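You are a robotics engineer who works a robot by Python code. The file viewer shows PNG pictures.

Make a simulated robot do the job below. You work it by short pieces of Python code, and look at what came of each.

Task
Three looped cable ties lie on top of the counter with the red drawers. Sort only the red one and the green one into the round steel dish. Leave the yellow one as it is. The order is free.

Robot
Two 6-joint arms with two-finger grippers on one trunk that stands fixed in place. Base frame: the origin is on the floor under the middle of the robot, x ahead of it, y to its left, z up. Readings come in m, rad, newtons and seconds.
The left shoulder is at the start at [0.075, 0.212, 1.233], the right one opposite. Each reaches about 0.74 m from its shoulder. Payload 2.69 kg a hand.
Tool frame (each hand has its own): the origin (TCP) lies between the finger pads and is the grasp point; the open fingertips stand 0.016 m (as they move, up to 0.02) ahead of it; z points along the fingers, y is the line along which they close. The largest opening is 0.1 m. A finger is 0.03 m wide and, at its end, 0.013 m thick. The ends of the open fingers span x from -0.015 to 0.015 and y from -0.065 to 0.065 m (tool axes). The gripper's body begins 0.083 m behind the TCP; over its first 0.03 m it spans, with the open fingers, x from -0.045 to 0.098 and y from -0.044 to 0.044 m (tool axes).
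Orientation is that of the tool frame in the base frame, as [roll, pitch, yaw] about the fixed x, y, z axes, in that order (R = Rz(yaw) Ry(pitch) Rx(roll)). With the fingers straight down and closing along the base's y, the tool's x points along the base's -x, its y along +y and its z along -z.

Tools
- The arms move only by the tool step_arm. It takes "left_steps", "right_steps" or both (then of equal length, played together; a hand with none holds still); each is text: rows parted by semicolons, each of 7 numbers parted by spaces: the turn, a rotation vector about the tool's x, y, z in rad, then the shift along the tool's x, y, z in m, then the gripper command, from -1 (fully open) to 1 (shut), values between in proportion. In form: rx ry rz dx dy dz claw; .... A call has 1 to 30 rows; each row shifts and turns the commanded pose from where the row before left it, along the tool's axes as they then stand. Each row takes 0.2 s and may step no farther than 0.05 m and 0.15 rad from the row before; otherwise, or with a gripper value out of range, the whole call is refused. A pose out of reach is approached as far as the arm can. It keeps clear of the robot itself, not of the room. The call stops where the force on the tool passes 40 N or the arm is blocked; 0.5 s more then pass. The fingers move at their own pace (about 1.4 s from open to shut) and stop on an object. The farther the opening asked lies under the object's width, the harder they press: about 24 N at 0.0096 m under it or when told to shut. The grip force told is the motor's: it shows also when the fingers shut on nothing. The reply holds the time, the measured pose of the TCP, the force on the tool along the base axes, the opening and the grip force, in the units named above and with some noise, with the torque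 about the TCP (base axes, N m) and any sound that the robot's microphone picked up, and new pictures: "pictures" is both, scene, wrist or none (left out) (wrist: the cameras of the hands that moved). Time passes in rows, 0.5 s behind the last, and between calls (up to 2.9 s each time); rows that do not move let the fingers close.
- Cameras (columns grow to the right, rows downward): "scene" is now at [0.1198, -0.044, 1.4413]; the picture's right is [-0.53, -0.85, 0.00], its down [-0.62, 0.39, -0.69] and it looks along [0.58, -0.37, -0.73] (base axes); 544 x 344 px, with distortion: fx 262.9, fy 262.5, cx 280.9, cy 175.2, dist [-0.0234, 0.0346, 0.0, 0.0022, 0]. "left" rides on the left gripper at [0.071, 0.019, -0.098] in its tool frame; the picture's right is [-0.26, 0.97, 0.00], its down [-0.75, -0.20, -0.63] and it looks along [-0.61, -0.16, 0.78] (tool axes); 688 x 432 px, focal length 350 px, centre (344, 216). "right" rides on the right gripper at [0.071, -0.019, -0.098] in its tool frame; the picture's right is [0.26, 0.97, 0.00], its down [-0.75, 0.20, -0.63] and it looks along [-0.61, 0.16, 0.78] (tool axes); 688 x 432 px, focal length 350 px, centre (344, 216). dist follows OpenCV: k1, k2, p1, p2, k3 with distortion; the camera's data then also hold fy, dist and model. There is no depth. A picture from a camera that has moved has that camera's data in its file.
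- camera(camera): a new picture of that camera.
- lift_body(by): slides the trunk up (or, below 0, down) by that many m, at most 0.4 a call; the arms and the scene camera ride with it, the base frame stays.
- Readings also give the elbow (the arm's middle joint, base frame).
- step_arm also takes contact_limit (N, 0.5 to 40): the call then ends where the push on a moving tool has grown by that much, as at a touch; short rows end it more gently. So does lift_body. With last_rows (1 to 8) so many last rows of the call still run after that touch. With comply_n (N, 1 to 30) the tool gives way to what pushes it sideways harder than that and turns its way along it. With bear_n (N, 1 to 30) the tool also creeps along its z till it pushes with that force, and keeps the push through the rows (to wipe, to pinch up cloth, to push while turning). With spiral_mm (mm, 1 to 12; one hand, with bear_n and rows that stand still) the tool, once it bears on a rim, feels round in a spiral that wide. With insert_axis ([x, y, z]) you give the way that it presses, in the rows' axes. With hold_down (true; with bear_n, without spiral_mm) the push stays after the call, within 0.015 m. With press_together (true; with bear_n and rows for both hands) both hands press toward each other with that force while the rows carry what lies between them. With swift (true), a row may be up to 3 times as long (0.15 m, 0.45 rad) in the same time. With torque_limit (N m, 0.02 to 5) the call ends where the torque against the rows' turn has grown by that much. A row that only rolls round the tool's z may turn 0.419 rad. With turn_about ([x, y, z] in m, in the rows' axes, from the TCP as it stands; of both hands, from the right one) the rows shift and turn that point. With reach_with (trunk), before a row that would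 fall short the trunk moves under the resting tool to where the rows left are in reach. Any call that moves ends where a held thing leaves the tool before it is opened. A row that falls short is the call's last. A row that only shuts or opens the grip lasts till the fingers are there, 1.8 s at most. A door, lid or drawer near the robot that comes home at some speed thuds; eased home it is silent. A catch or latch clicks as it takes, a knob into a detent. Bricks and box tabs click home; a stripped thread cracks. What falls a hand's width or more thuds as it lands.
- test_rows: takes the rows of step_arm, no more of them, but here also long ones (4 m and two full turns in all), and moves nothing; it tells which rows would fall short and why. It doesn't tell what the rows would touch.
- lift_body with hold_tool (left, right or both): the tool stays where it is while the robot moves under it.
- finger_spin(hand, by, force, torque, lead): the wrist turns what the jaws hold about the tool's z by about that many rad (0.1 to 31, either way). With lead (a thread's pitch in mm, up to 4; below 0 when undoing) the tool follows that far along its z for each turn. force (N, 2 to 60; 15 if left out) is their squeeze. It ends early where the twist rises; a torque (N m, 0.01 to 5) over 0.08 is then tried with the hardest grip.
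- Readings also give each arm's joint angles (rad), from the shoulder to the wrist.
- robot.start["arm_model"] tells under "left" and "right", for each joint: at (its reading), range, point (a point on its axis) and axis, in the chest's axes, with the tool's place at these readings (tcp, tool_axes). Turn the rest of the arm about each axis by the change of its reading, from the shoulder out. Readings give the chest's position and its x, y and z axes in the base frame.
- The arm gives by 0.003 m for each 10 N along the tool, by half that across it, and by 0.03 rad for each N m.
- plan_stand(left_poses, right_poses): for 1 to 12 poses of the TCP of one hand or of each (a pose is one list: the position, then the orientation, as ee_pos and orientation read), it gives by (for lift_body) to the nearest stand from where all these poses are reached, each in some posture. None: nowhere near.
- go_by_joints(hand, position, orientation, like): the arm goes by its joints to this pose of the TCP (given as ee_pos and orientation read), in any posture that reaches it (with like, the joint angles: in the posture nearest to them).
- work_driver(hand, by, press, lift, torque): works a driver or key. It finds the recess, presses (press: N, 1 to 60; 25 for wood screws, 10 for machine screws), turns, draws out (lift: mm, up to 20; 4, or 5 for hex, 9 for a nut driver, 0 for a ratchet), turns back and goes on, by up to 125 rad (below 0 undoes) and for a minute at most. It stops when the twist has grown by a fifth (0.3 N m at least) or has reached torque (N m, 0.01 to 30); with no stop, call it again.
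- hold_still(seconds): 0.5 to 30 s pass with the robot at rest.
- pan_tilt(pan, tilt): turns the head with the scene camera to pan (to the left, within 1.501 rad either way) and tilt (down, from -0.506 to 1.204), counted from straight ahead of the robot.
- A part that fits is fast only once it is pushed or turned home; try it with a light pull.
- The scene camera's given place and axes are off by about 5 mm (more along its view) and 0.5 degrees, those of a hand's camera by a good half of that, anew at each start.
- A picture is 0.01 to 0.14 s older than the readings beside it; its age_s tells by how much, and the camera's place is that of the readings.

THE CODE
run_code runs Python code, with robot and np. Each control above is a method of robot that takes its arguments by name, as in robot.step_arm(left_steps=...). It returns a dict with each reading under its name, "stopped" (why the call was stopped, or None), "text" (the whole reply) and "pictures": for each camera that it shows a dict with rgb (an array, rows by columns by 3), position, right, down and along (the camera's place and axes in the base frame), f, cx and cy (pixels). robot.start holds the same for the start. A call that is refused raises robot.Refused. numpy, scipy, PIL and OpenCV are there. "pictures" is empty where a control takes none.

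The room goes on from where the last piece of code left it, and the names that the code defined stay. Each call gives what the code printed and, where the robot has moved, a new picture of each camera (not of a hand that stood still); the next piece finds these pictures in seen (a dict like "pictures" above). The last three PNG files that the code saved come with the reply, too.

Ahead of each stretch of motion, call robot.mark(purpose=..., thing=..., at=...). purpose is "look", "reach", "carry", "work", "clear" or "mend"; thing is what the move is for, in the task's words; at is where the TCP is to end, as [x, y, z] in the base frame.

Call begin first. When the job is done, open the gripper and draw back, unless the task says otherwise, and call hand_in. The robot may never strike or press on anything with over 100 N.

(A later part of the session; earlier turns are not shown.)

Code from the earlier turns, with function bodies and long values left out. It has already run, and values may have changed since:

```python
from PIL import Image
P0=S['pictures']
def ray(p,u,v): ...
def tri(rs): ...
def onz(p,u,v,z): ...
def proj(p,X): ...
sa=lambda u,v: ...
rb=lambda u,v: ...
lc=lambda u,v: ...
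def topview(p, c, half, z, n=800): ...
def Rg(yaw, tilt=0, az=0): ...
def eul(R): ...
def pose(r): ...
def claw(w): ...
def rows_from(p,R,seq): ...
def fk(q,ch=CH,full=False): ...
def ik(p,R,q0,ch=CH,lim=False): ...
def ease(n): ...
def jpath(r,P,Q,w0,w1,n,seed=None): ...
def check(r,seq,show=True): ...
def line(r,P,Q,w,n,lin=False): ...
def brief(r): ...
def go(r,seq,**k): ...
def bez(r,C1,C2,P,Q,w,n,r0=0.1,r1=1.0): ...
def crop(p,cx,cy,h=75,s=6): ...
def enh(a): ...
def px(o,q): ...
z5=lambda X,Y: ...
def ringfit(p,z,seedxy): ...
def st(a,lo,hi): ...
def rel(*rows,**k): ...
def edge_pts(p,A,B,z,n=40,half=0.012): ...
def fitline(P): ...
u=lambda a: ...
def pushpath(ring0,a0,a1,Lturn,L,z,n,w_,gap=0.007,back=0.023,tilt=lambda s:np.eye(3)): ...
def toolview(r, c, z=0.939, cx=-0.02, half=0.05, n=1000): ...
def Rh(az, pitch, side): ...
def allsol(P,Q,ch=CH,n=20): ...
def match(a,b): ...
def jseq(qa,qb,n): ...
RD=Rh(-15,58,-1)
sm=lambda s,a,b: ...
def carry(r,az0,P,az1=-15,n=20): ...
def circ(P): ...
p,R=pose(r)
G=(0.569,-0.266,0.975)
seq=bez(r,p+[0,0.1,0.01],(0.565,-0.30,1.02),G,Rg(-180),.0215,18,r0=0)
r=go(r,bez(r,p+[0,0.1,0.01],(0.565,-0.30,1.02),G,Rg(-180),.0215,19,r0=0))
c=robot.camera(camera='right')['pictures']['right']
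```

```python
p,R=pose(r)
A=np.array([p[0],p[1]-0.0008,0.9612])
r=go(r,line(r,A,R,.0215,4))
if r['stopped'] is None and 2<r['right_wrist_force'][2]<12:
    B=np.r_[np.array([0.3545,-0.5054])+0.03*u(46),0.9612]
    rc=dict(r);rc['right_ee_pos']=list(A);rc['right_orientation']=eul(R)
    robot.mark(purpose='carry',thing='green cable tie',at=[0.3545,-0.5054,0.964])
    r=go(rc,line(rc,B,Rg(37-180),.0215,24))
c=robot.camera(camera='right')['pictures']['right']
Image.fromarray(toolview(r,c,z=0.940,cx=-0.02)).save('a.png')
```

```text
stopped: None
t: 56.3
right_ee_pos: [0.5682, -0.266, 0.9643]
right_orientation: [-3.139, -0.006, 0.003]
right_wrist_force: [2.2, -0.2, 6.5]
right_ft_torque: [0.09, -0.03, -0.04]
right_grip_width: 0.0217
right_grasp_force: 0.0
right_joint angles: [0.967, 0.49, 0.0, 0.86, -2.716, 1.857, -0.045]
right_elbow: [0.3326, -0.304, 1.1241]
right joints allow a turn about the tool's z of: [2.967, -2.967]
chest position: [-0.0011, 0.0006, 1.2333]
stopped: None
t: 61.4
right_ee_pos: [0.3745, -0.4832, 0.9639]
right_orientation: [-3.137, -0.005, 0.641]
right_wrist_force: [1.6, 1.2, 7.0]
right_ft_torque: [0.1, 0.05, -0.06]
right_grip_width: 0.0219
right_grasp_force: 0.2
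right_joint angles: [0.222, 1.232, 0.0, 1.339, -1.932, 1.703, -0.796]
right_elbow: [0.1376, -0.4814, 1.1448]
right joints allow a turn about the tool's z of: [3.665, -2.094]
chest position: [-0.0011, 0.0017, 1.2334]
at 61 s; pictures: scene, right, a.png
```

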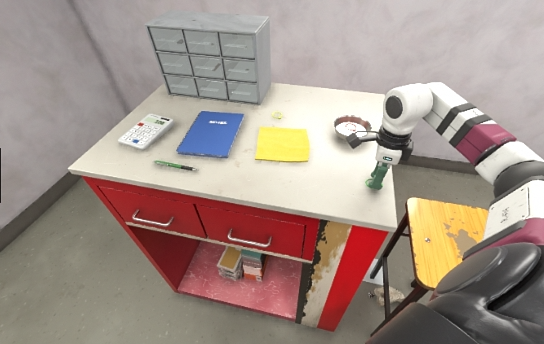

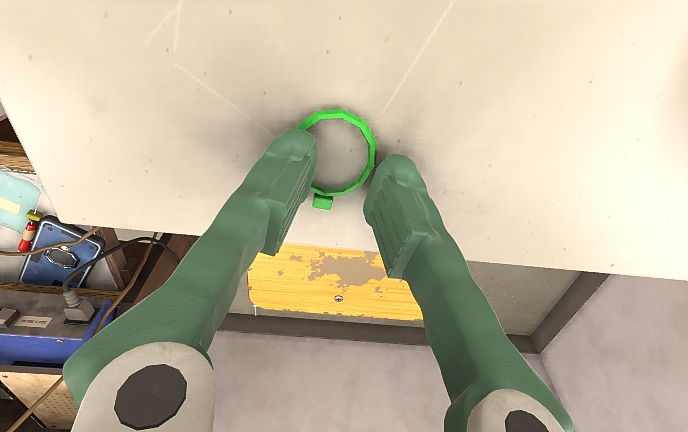

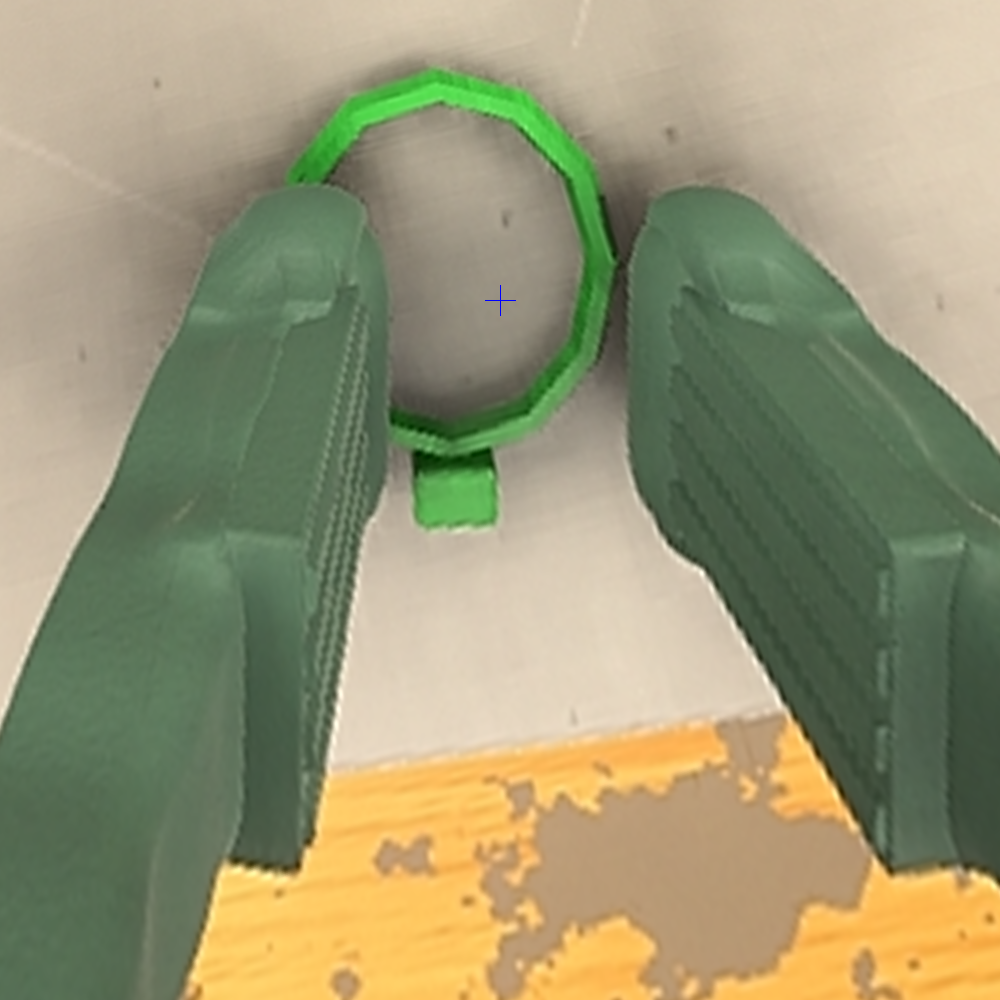

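```python
p,R=pose(r)
robot.mark(purpose='carry',thing='green cable tie',at=list(p+R@[-0.039,0,0]))
r=rel(*[(-0.039*d,0,0,.0215) for d in np.diff(np.r_[0,ease(7)])])
c=robot.camera(camera='right')['pictures']['right']
Image.fromarray(toolview(r,c,z=0.940,cx=-0.01)).save('a.png')
```

```text
stopped: None
t: 63.1
right_ee_pos: [0.3449, -0.5076, 0.9651]
right_orientation: [-3.139, -0.005, 0.639]
right_wrist_force: [2.8, 2.0, 6.5]
right_ft_torque: [0.17, -0.01, -0.06]
right_grip_width: 0.0215
right_grasp_force: 0.0
right_joint angles: [0.063, 1.351, 0.0, 1.344, -1.789, 1.581, -0.841]
right_elbow: [0.1094, -0.4912, 1.1695]
right joints allow a turn about the tool's z of: [3.84, -2.094]
chest position: [-0.0006, 0.002, 1.2334]
at 63 s; pictures: scene, right, a.png
```

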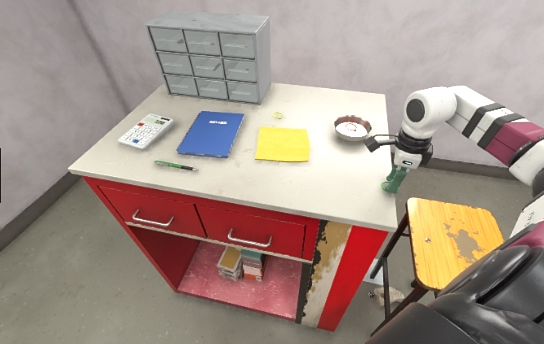

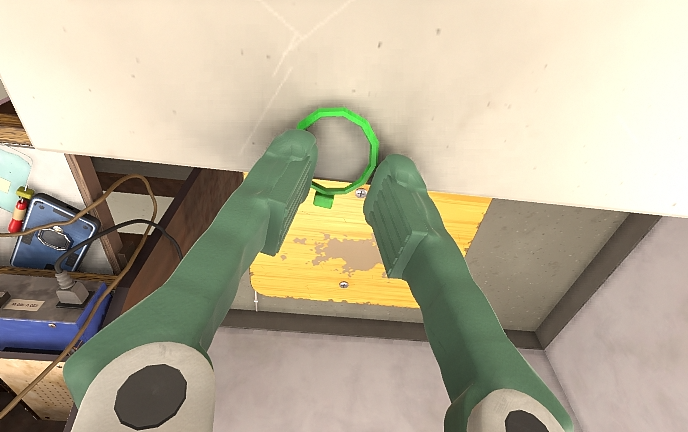

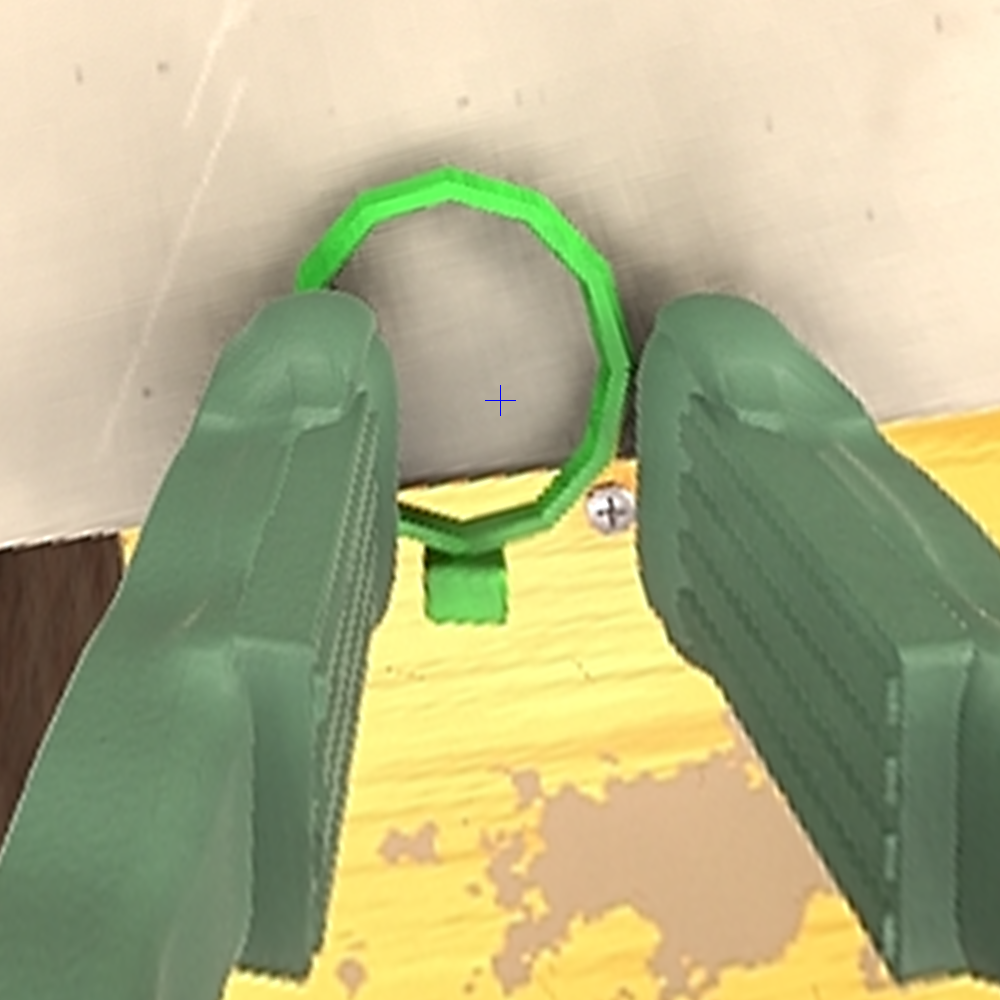

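```python
p,R=pose(r)
H=p+R@[-0.0175,-0.003,0];H[2]=0.9434;Qp=Rh(35,15,-1);pre=H-0.048*Qp[:,2]+0.001*Qp[:,0]
pc=p+R@[-0.001,0,0];pc[2]=0.9608;rc=dict(r);rc['right_ee_pos']=list(pc)
a1=pc+R@[-0.002,0,0];a2=a1+[0,0,0.007];r2=dict(r);r2['right_ee_pos']=list(a2)
seq=[(a1,R,.0215),(a2,R,.0215)]+bez(r2,a2+[0,0,0.04],pre+[-0.008,-0.006,0.035],pre,Qp,.0215,21,r0=0.04)
t=robot.test_rows(right_steps=rows_from(*pose(rc),seq))['text'];print(H,t)
if t.startswith('every row'):
    robot.mark(purpose='reach',thing='green cable tie',at=list(H-0.008*Qp[:,2]))
    r=go(rc,seq)
def both():
    global c
    c=robot.camera(camera='right')['pictures']['right']
    Image.fromarray(c['rgb']).crop((260,60,440,240)).resize((900,900),Image.LANCZOS).save('a.png')
    s_=np.mean([robot.camera(camera='scene')['pictures']['scene']['rgb'] for i in range(3)],0).astype(np.uint8)
    Image.fromarray(s_).crop((370,160,470,215)).resize((1400,770),Image.BICUBIC).save('b.png')
both()
```

```text
[ 0.3291 -0.5156  0.9434] every row is in reach
stopped: None
t: 68.1
right_ee_pos: [0.2918, -0.5427, 0.9571]
right_orientation: [-1.838, -0.004, -0.952]
right_wrist_force: [0.6, -0.4, 0.1]
right_ft_torque: [0.01, -0.03, -0.02]
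right_grip_width: 0.0221
right_grasp_force: 0.2
right_joint angles: [-0.347, 1.058, 0.0, 0.749, -0.325, 1.452, -0.576]
right_elbow: [0.0198, -0.4619, 1.0961]
right joints allow a turn about the tool's z of: [3.491, -2.443]
chest position: [-0.0005, -0.0, 1.2332]
at 68 s; pictures: scene, right, a.png, b.png
```

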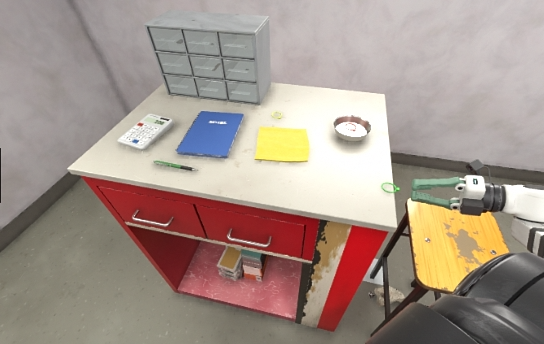

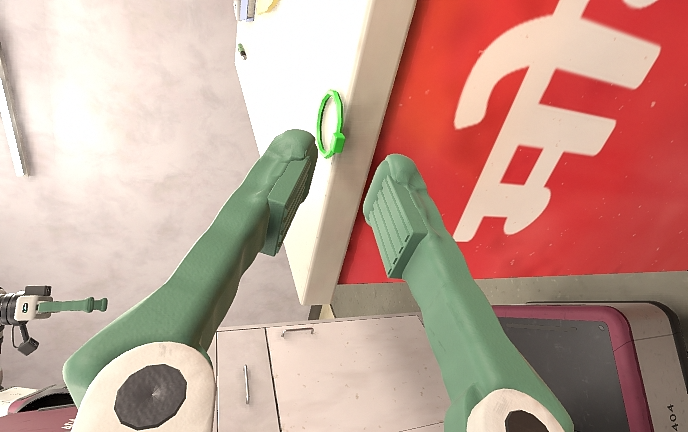

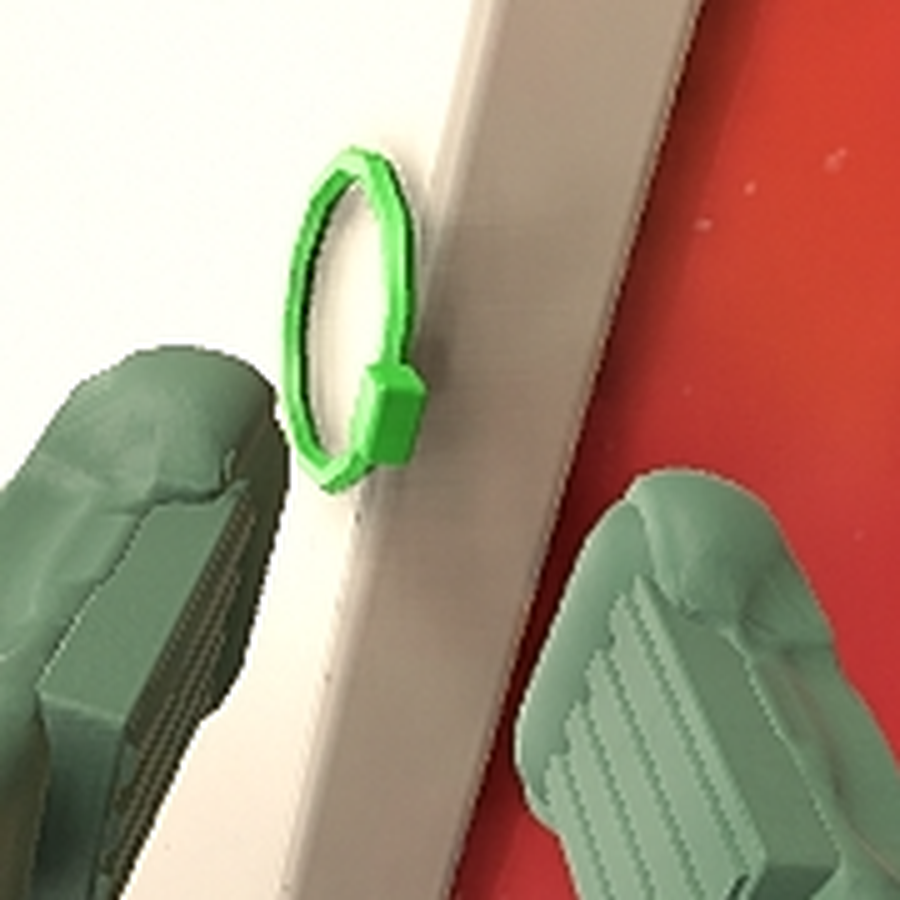

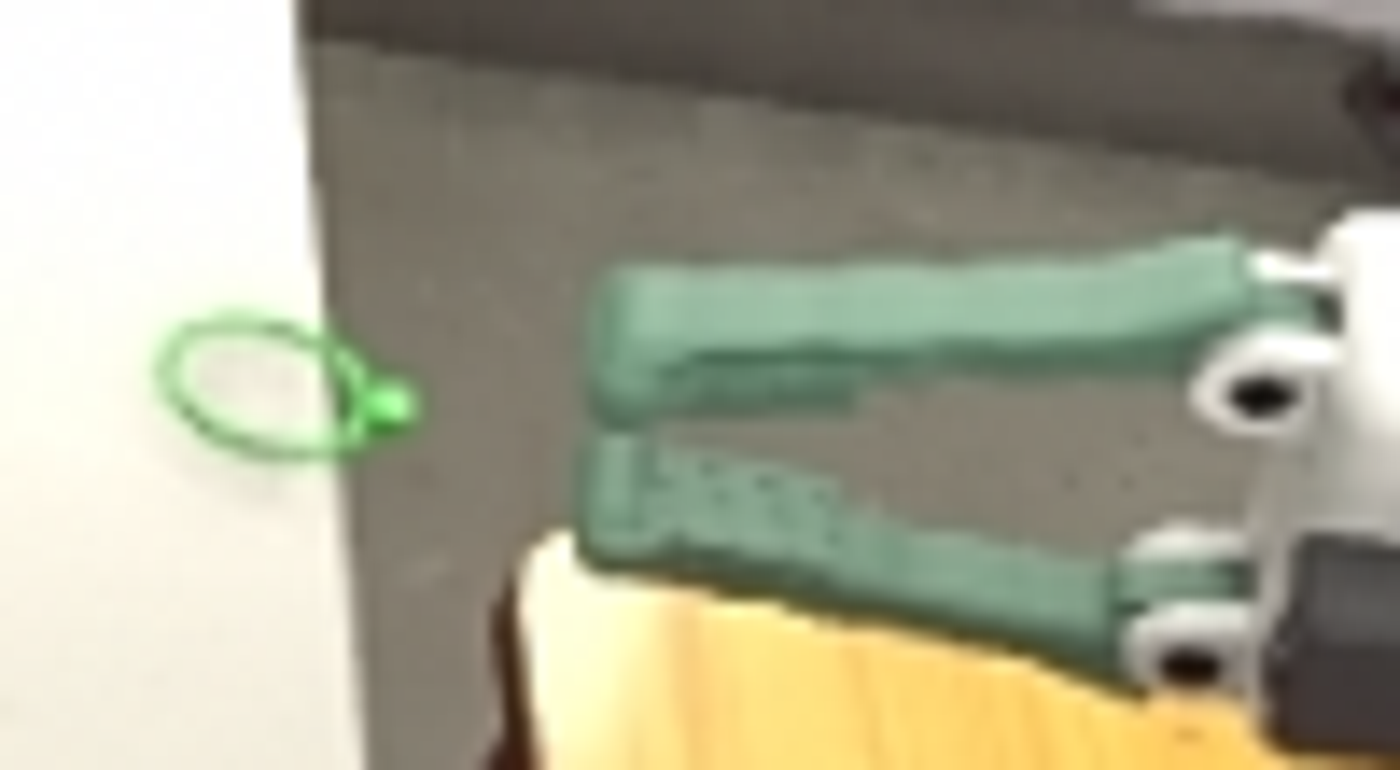

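```python
r=rel(*[(-0.001*d,-0.0007*d,0.040*d,.0215) for d in np.diff(np.r_[0,ease(7)])])
both()
```

```text
stopped: None
t: 69.9
right_ee_pos: [0.3231, -0.5207, 0.947]
right_orientation: [-1.839, -0.005, -0.953]
right_wrist_force: [0.6, -0.4, -0.2]
right_ft_torque: [-0.01, 0.01, 0.03]
right_grip_width: 0.0221
right_grasp_force: 0.1
right_joint angles: [-0.323, 1.026, 0.0, 0.862, -0.367, 1.325, -0.541]
right_elbow: [0.0211, -0.4598, 1.0862]
right joints allow a turn about the tool's z of: [3.491, -2.443]
chest position: [-0.0004, 0.0001, 1.2332]
at 70 s; pictures: scene, right, a.png, b.png
```

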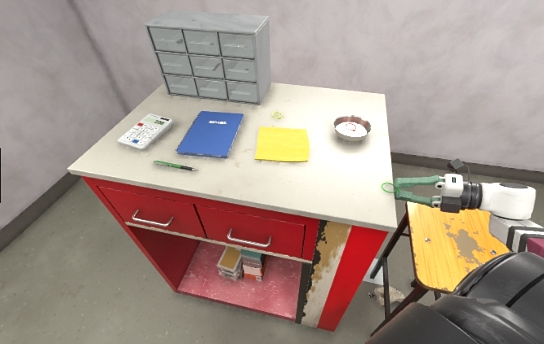

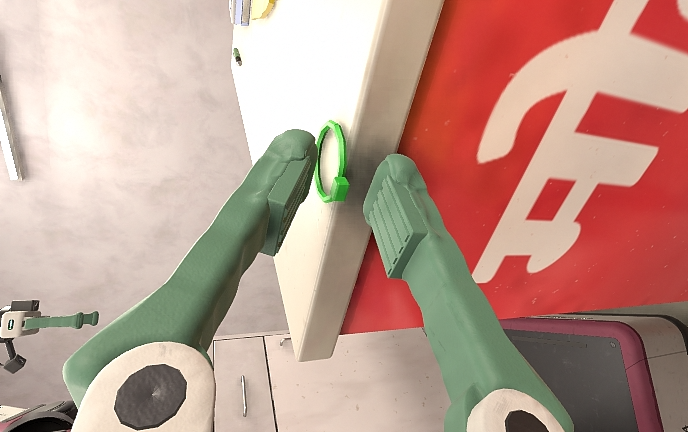

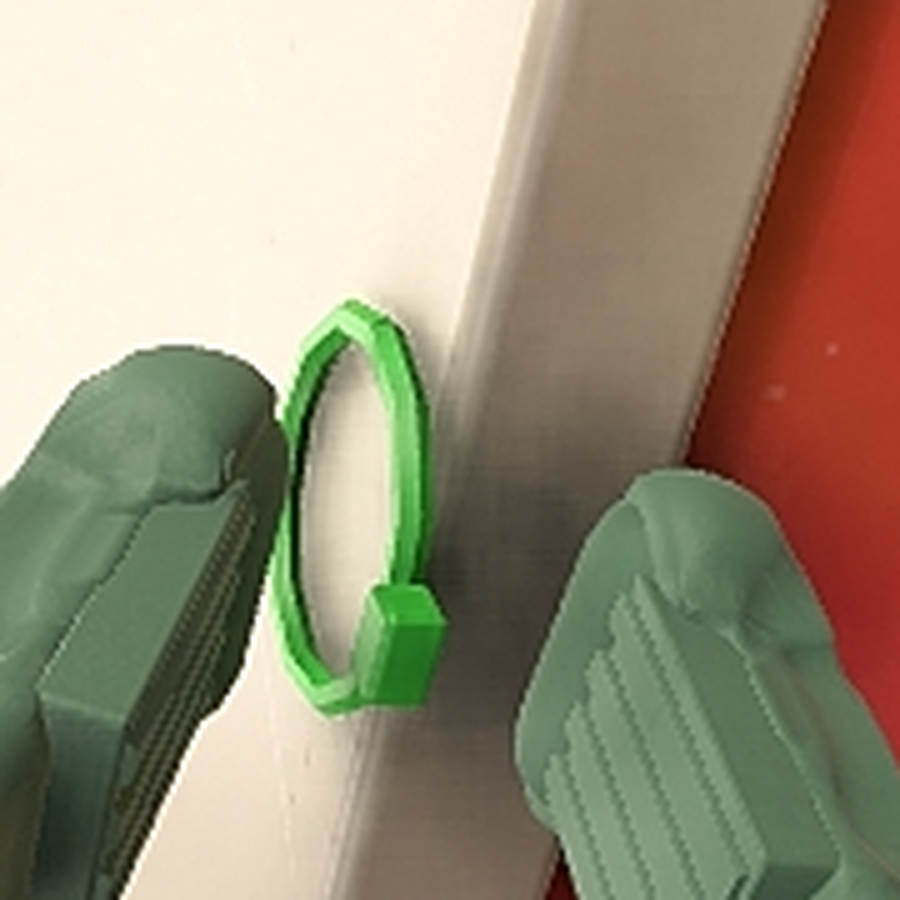

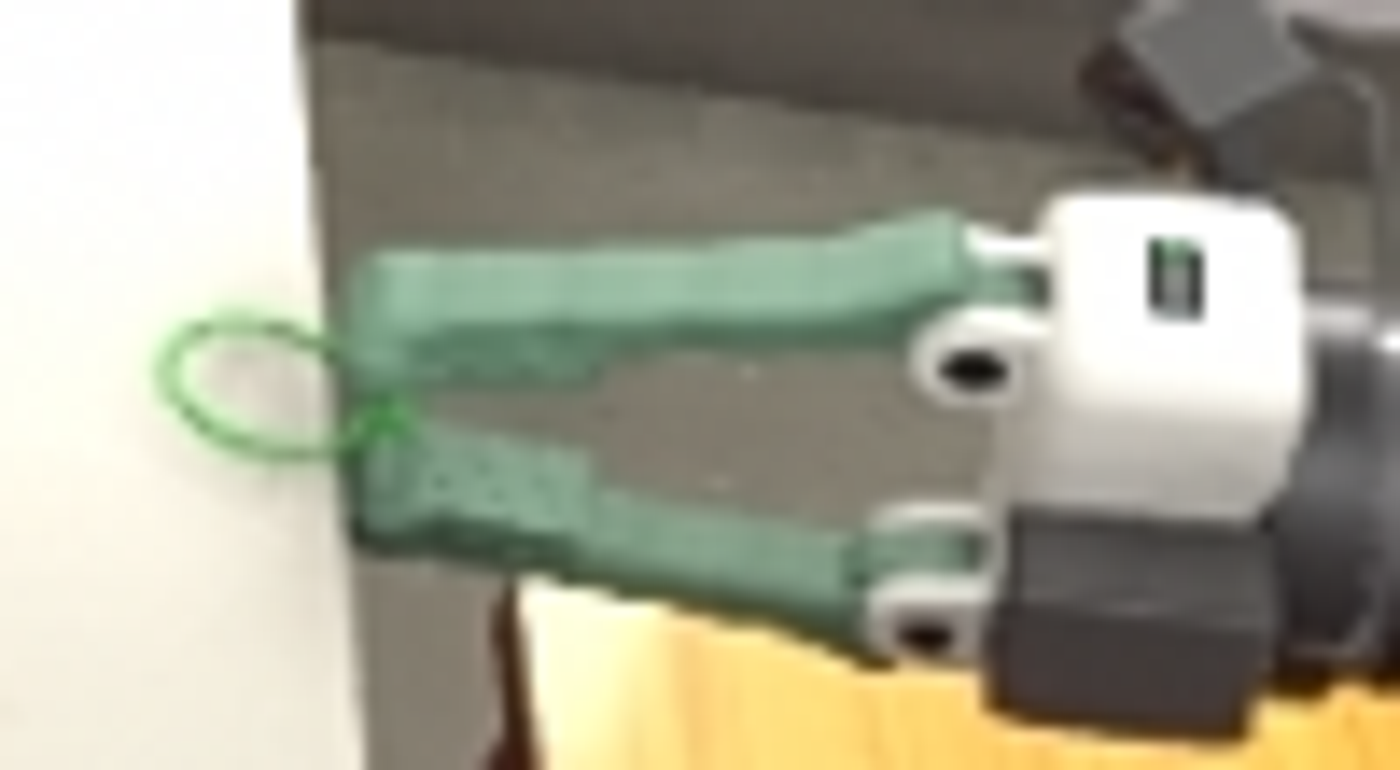

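```python
r=rel((0.0005,-0.0003,0.0025,.012),(0,0,0,.0),(0,0,0,.0))
both()
```

```text
stopped: None
t: 71.1
right_ee_pos: [0.3242, -0.5202, 0.9476]
right_orientation: [-1.839, -0.005, -0.953]
right_wrist_force: [-0.5, -0.3, 1.5]
right_mean force: [-0.07, -0.49, 0.96]
right_ft_torque: [-0.05, -0.03, 0.04]
right_grip_width: 0.0051
right_grasp_force: 21.9
right_joint angles: [-0.319, 1.025, 0.0, 0.869, -0.368, 1.316, -0.538]
right_elbow: [0.0222, -0.4561, 1.0863]
right joints allow a turn about the tool's z of: [3.491, -2.443]
chest position: [-0.0005, -0.0, 1.2332]
at 71 s; pictures: scene, right, a.png, b.png
```

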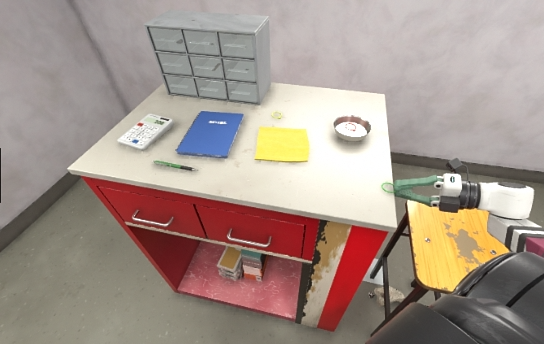

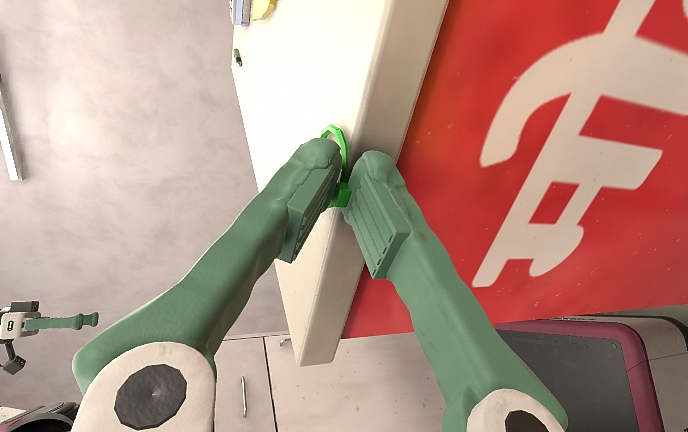

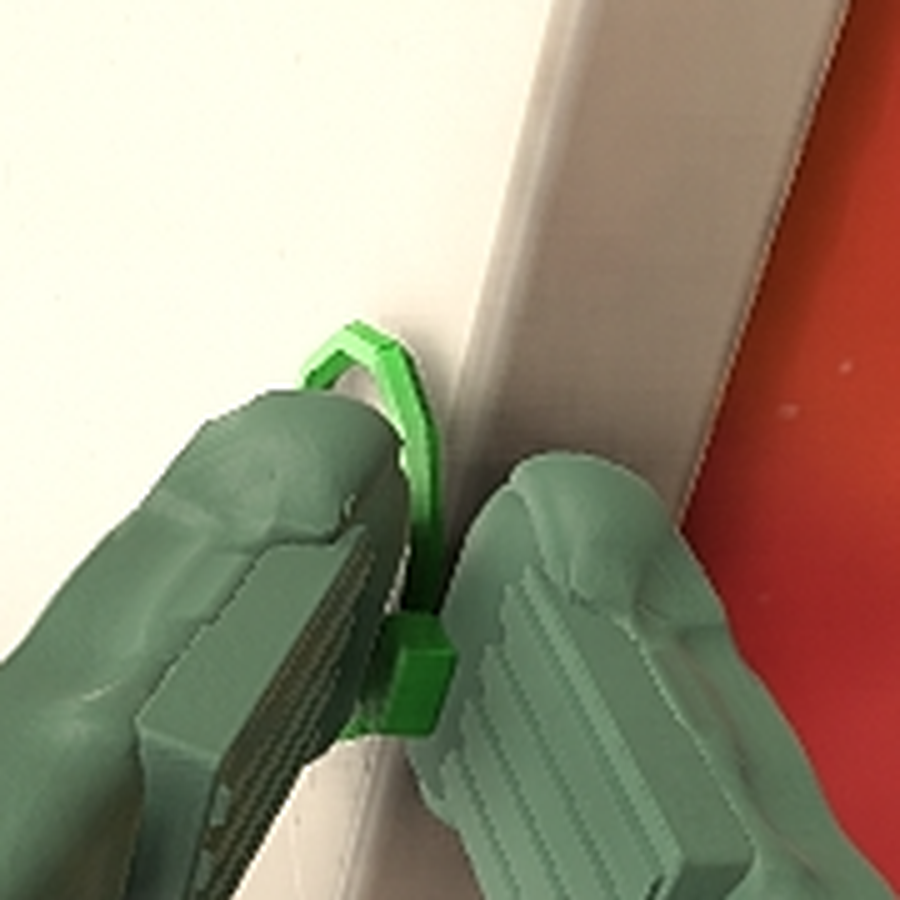

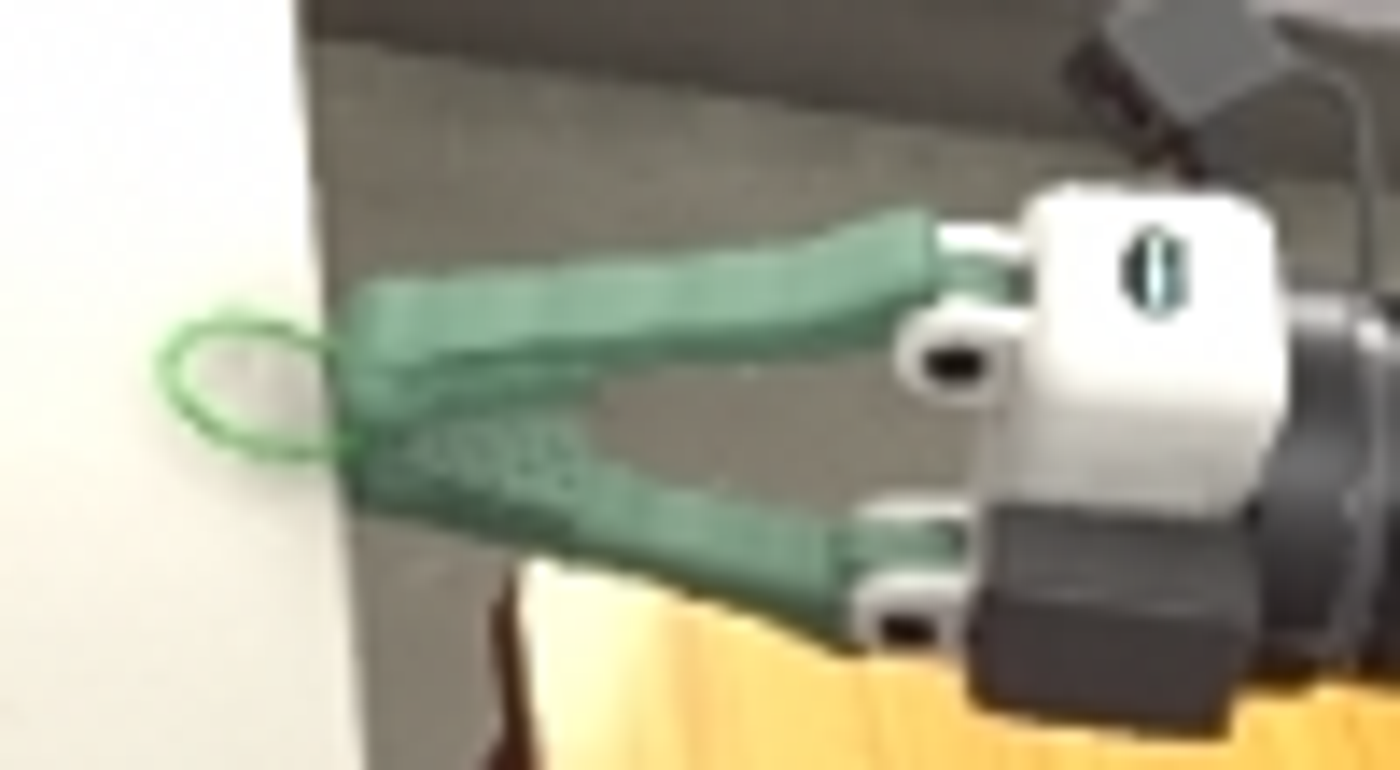

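```python
E=np.array([0.5555,-0.549,0.991])
s1=carry(r,35,(0.548,-0.548,1.030),n=21)
r2=dict(r);r2['right_ee_pos']=list(s1[-1][0]);r2['right_orientation']=eul(RD)
seq=s1+[(np.array(x),RD,0.0) for x in [(0.553,-0.5487,1.024),(0.555,-0.549,1.015),(0.5555,-0.549,1.006),(0.5555,-0.549,0.999),(0.5555,-0.549,0.994),E]]
rows=check(r,seq)
t=robot.test_rows(right_steps=rows)['text']
if t.startswith('every row'):
    robot.mark(purpose='carry',thing='green cable tie',at=list(E))
    r=go(r,seq)
```

```text
[ 0.3243 -0.5202  0.9517] [ 0.7869  0.5574 -0.2649] 0.004 0.0 [-0.33  1.04  0.    0.89 -0.36  1.31 -0.53] 0.0
[ 0.3247 -0.5202  0.9576] [ 0.787   0.5573 -0.2647] 0.006 0.0 [-0.35  1.05  0.    0.92 -0.34  1.29 -0.53] 0.0
[ 0.3257 -0.5201  0.9652] [ 0.7871  0.5572 -0.2645] 0.008 0.0 [-0.37  1.07  0.    0.96 -0.32  1.27 -0.52] 0.0
[ 0.3278 -0.5199  0.974 ] [ 0.7873  0.5571 -0.2643] 0.009 0.0 [-0.39  1.1   0.    0.99 -0.29  1.25 -0.51] 0.0
[ 0.3313 -0.5197  0.9836] [ 0.7823  0.5531 -0.2867] 0.01 0.023 [-0.42  1.14  0.    1.05 -0.27  1.2  -0.49] 0.0
[ 0.3366 -0.5194  0.9935] [ 0.7724  0.5456 -0.325 ] 0.011 0.04 [-0.45  1.19  0.    1.11 -0.25  1.15 -0.46] 0.0
[ 0.344  -0.5191  1.0032] [ 0.7572  0.5342 -0.376 ] 0.012 0.054 [-0.48  1.25  0.    1.16 -0.25  1.09 -0.41] 0.0
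[ 0.3538 -0.519   1.0123] [ 0.735   0.5179 -0.4377] 0.013 0.068 [-0.49  1.32  0.    1.2  -0.27  1.04 -0.35] 0.0
[ 0.3659 -0.519   1.0204] [ 0.7051  0.4962 -0.5066] 0.015 0.078 [-0.47  1.38  0.    1.22 -0.34  1.   -0.25] 0.0
[ 0.3802 -0.5195  1.0272] [ 0.6742  0.4601 -0.5778] 0.016 0.086 [-0.42  1.43  0.    1.22 -0.45  0.97 -0.12] 0.0
[ 0.3965 -0.5204  1.0325] [ 0.6632  0.3778 -0.6461] 0.017 0.118 [-0.39  1.48  0.    1.26 -0.56  0.88  0.07] 0.0
[ 0.4143 -0.5218  1.0363] [ 0.6483  0.282  -0.7072] 0.018 0.136 [-0.32  1.51  0.    1.28 -0.76  0.83  0.35] 0.0
[ 0.4331 -0.5239  1.0386] [ 0.6251  0.1856 -0.7582] 0.019 0.143 [-0.17  1.49  0.    1.27 -1.06  0.87  0.68] 0.0
[ 0.4523 -0.5266  1.0396] [ 0.5946  0.0993 -0.7978] 0.019 0.139 [ 0.01  1.44  0.    1.24 -1.35  0.98  0.97] 0.0
[ 0.4713 -0.5297  1.0394] [ 0.5622  0.0288 -0.8265] 0.019 0.125 [ 0.18  1.37  0.    1.2  -1.59  1.1   1.16] 0.0
[ 0.4894 -0.5332  1.0383] [ 0.5334 -0.0252 -0.8455] 0.018 0.105 [ 0.32  1.3   0.    1.15 -1.77  1.2   1.28] 0.0
[ 0.506  -0.5369  1.0366] [ 0.5256 -0.0663 -0.8481] 0.017 0.079 [ 0.41  1.24  0.    1.09 -1.9   1.24  1.35] 0.0
[ 0.5206 -0.5404  1.0347] [ 0.521  -0.0967 -0.8481] 0.015 0.059 [ 0.48  1.2   0.    1.04 -1.99  1.25  1.39] 0.0
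[ 0.5326 -0.5436  1.0328] [ 0.5168 -0.1173 -0.8481] 0.013 0.04 [ 0.55  1.16  0.    0.98 -2.06  1.26  1.4 ] 0.0
[ 0.5418 -0.5462  1.0312] [ 0.5137 -0.1301 -0.8481] 0.01 0.025 [ 0.59  1.13  0.    0.92 -2.11  1.26  1.4 ] 0.0
[ 0.548 -0.548  1.03 ] [ 0.5119 -0.1372 -0.848 ] 0.007 0.014 [ 0.62  1.11  0.    0.88 -2.14  1.25  1.39] 0.0
[ 0.553  -0.5487  1.024 ] [ 0.5119 -0.1372 -0.848 ] 0.008 0.0 [ 0.64  1.09  0.    0.84 -2.15  1.24  1.37] 0.0
[ 0.555 -0.549  1.015] [ 0.5119 -0.1372 -0.848 ] 0.009 0.0 [ 0.64  1.08  0.    0.82 -2.16  1.21  1.35] 0.0
[ 0.5555 -0.549   1.006 ] [ 0.5119 -0.1372 -0.848 ] 0.009 0.0 [ 0.64  1.06  0.    0.81 -2.16  1.19  1.35] 0.0
[ 0.5555 -0.549   0.999 ] [ 0.5119 -0.1372 -0.848 ] 0.007 0.0 [ 0.63  1.05  0.    0.8  -2.17  1.18  1.34] 0.0
[ 0.5555 -0.549   0.994 ] [ 0.5119 -0.1372 -0.848 ] 0.005 0.0 [ 0.62  1.05  0.    0.79 -2.17  1.16  1.33] 0.0
[ 0.5555 -0.549   0.991 ] [ 0.5119 -0.1372 -0.848 ] 0.003 0.0 [ 0.62  1.04  0.    0.79 -2.17  1.16  1.33] 0.0
every row is in reach
stopped: None
t: 76.8
right_ee_pos: [0.5563, -0.5494, 0.9896]
right_orientation: [-2.587, 0.004, -1.835]
right_wrist_force: [0.4, 0.2, 0.7]
right_ft_torque: [-0.02, 0.01, 0.0]
right_grip_width: 0.0051
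right_grasp_force: 22.3
right_joint angles: [0.627, 1.042, 0.0, 0.777, -2.168, 1.159, 1.33]
right_elbow: [0.2302, -0.4439, 1.1466]
right joints allow a turn about the tool's z of: [1.571, -4.189]
chest position: [-0.0002, -0.0, 1.2332]
at 77 s; pictures: scene, right
```

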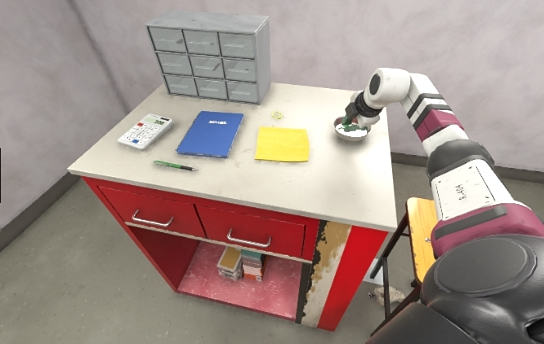

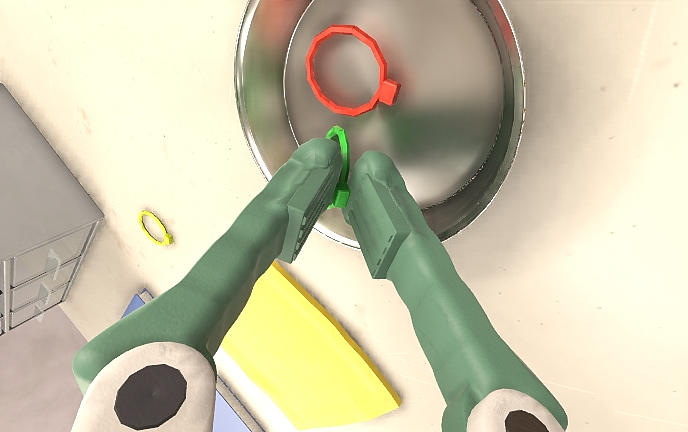

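```python
p,R=pose(r)
F_=(0.53,-0.545,1.11)
seq=[(p,R,0.0215)]+[(x,Q,0.0215 if x[2]<1.025 else 0.1) for x,Q,_ in bez(r,p-0.04*R[:,2],(0.532,-0.544,1.06),F_,R,0.0215,10)]
t=robot.test_rows(right_steps=rows_from(p,R,seq))['text'];print(t)
if t.startswith('every row'):
    robot.mark(purpose='clear',thing='green cable tie',at=list(F_))
    r=go(r,seq)
s_=robot.camera(camera='scene')['pictures']['scene']['rgb']
Image.fromarray(np.vstack([P0['scene']['rgb'][70:230,60:410],s_[70:230,60:410]])).resize((1050,960),Image.BICUBIC).save('a.png')
```

```text
every row is in reach
stopped: None
t: 80.1
right_ee_pos: [0.5299, -0.5448, 1.1111]
right_orientation: [-2.582, 0.0, -1.829]
right_wrist_force: [-0.1, 0.0, -0.1]
right_ft_torque: [0.01, 0.0, -0.01]
right_grip_width: 0.0999
right_grasp_force: 0.0
right_joint angles: [0.674, 1.257, 0.0, 1.012, -2.061, 1.433, 1.473]
right_elbow: [0.2084, -0.4672, 1.201]
right joints allow a turn about the tool's z of: [1.396, -4.363]
chest position: [-0.0003, 0.0001, 1.2332]
at 80 s; pictures: scene, right, a.png
```

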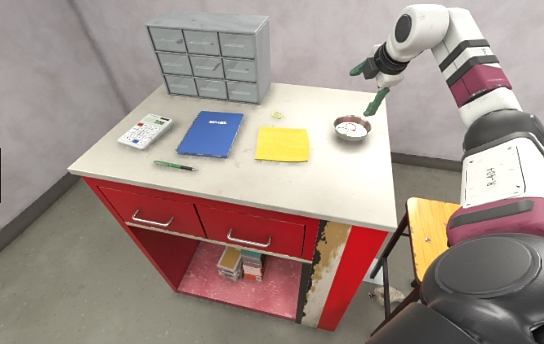

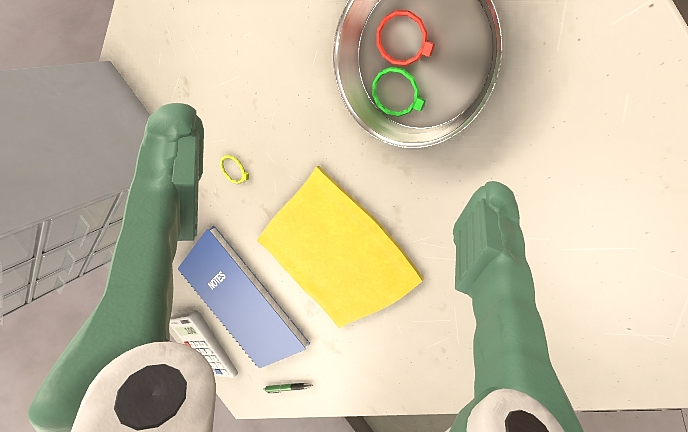

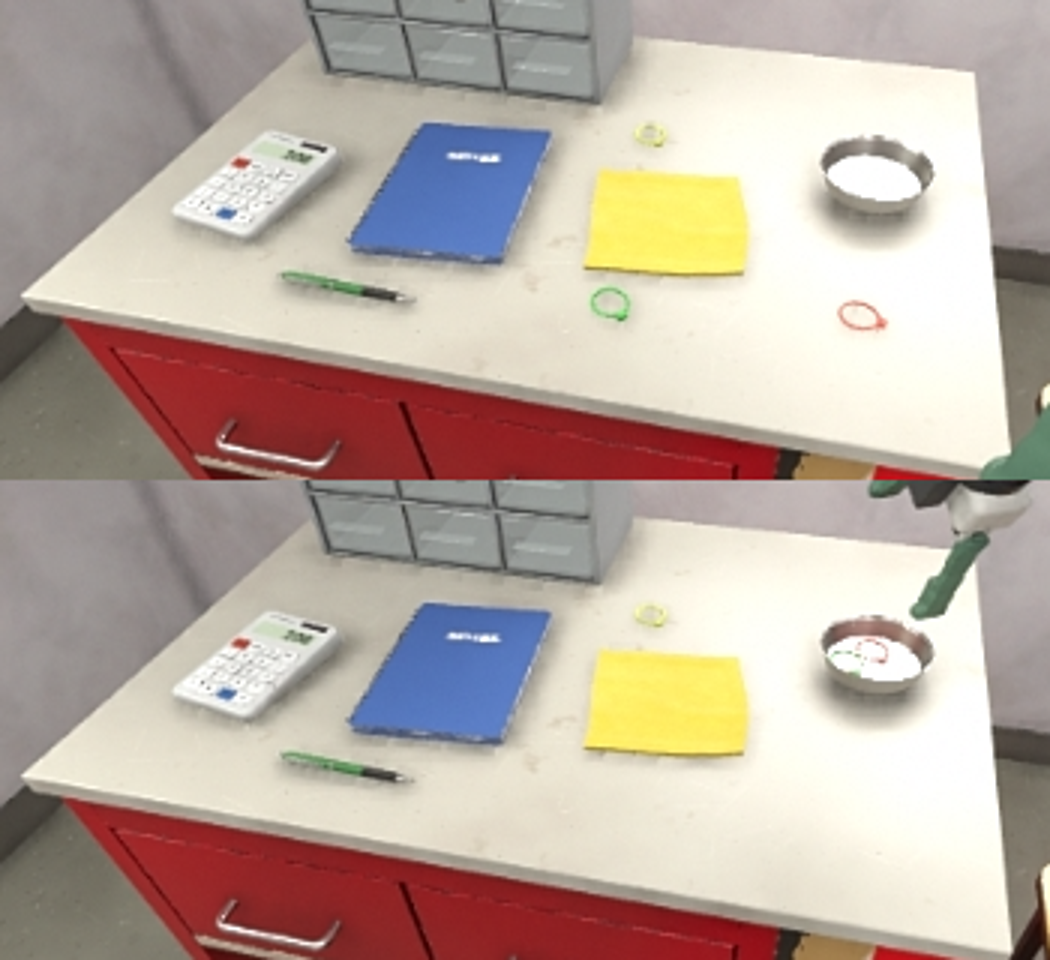

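Request:
hand_in()

```text
Handed in.
```

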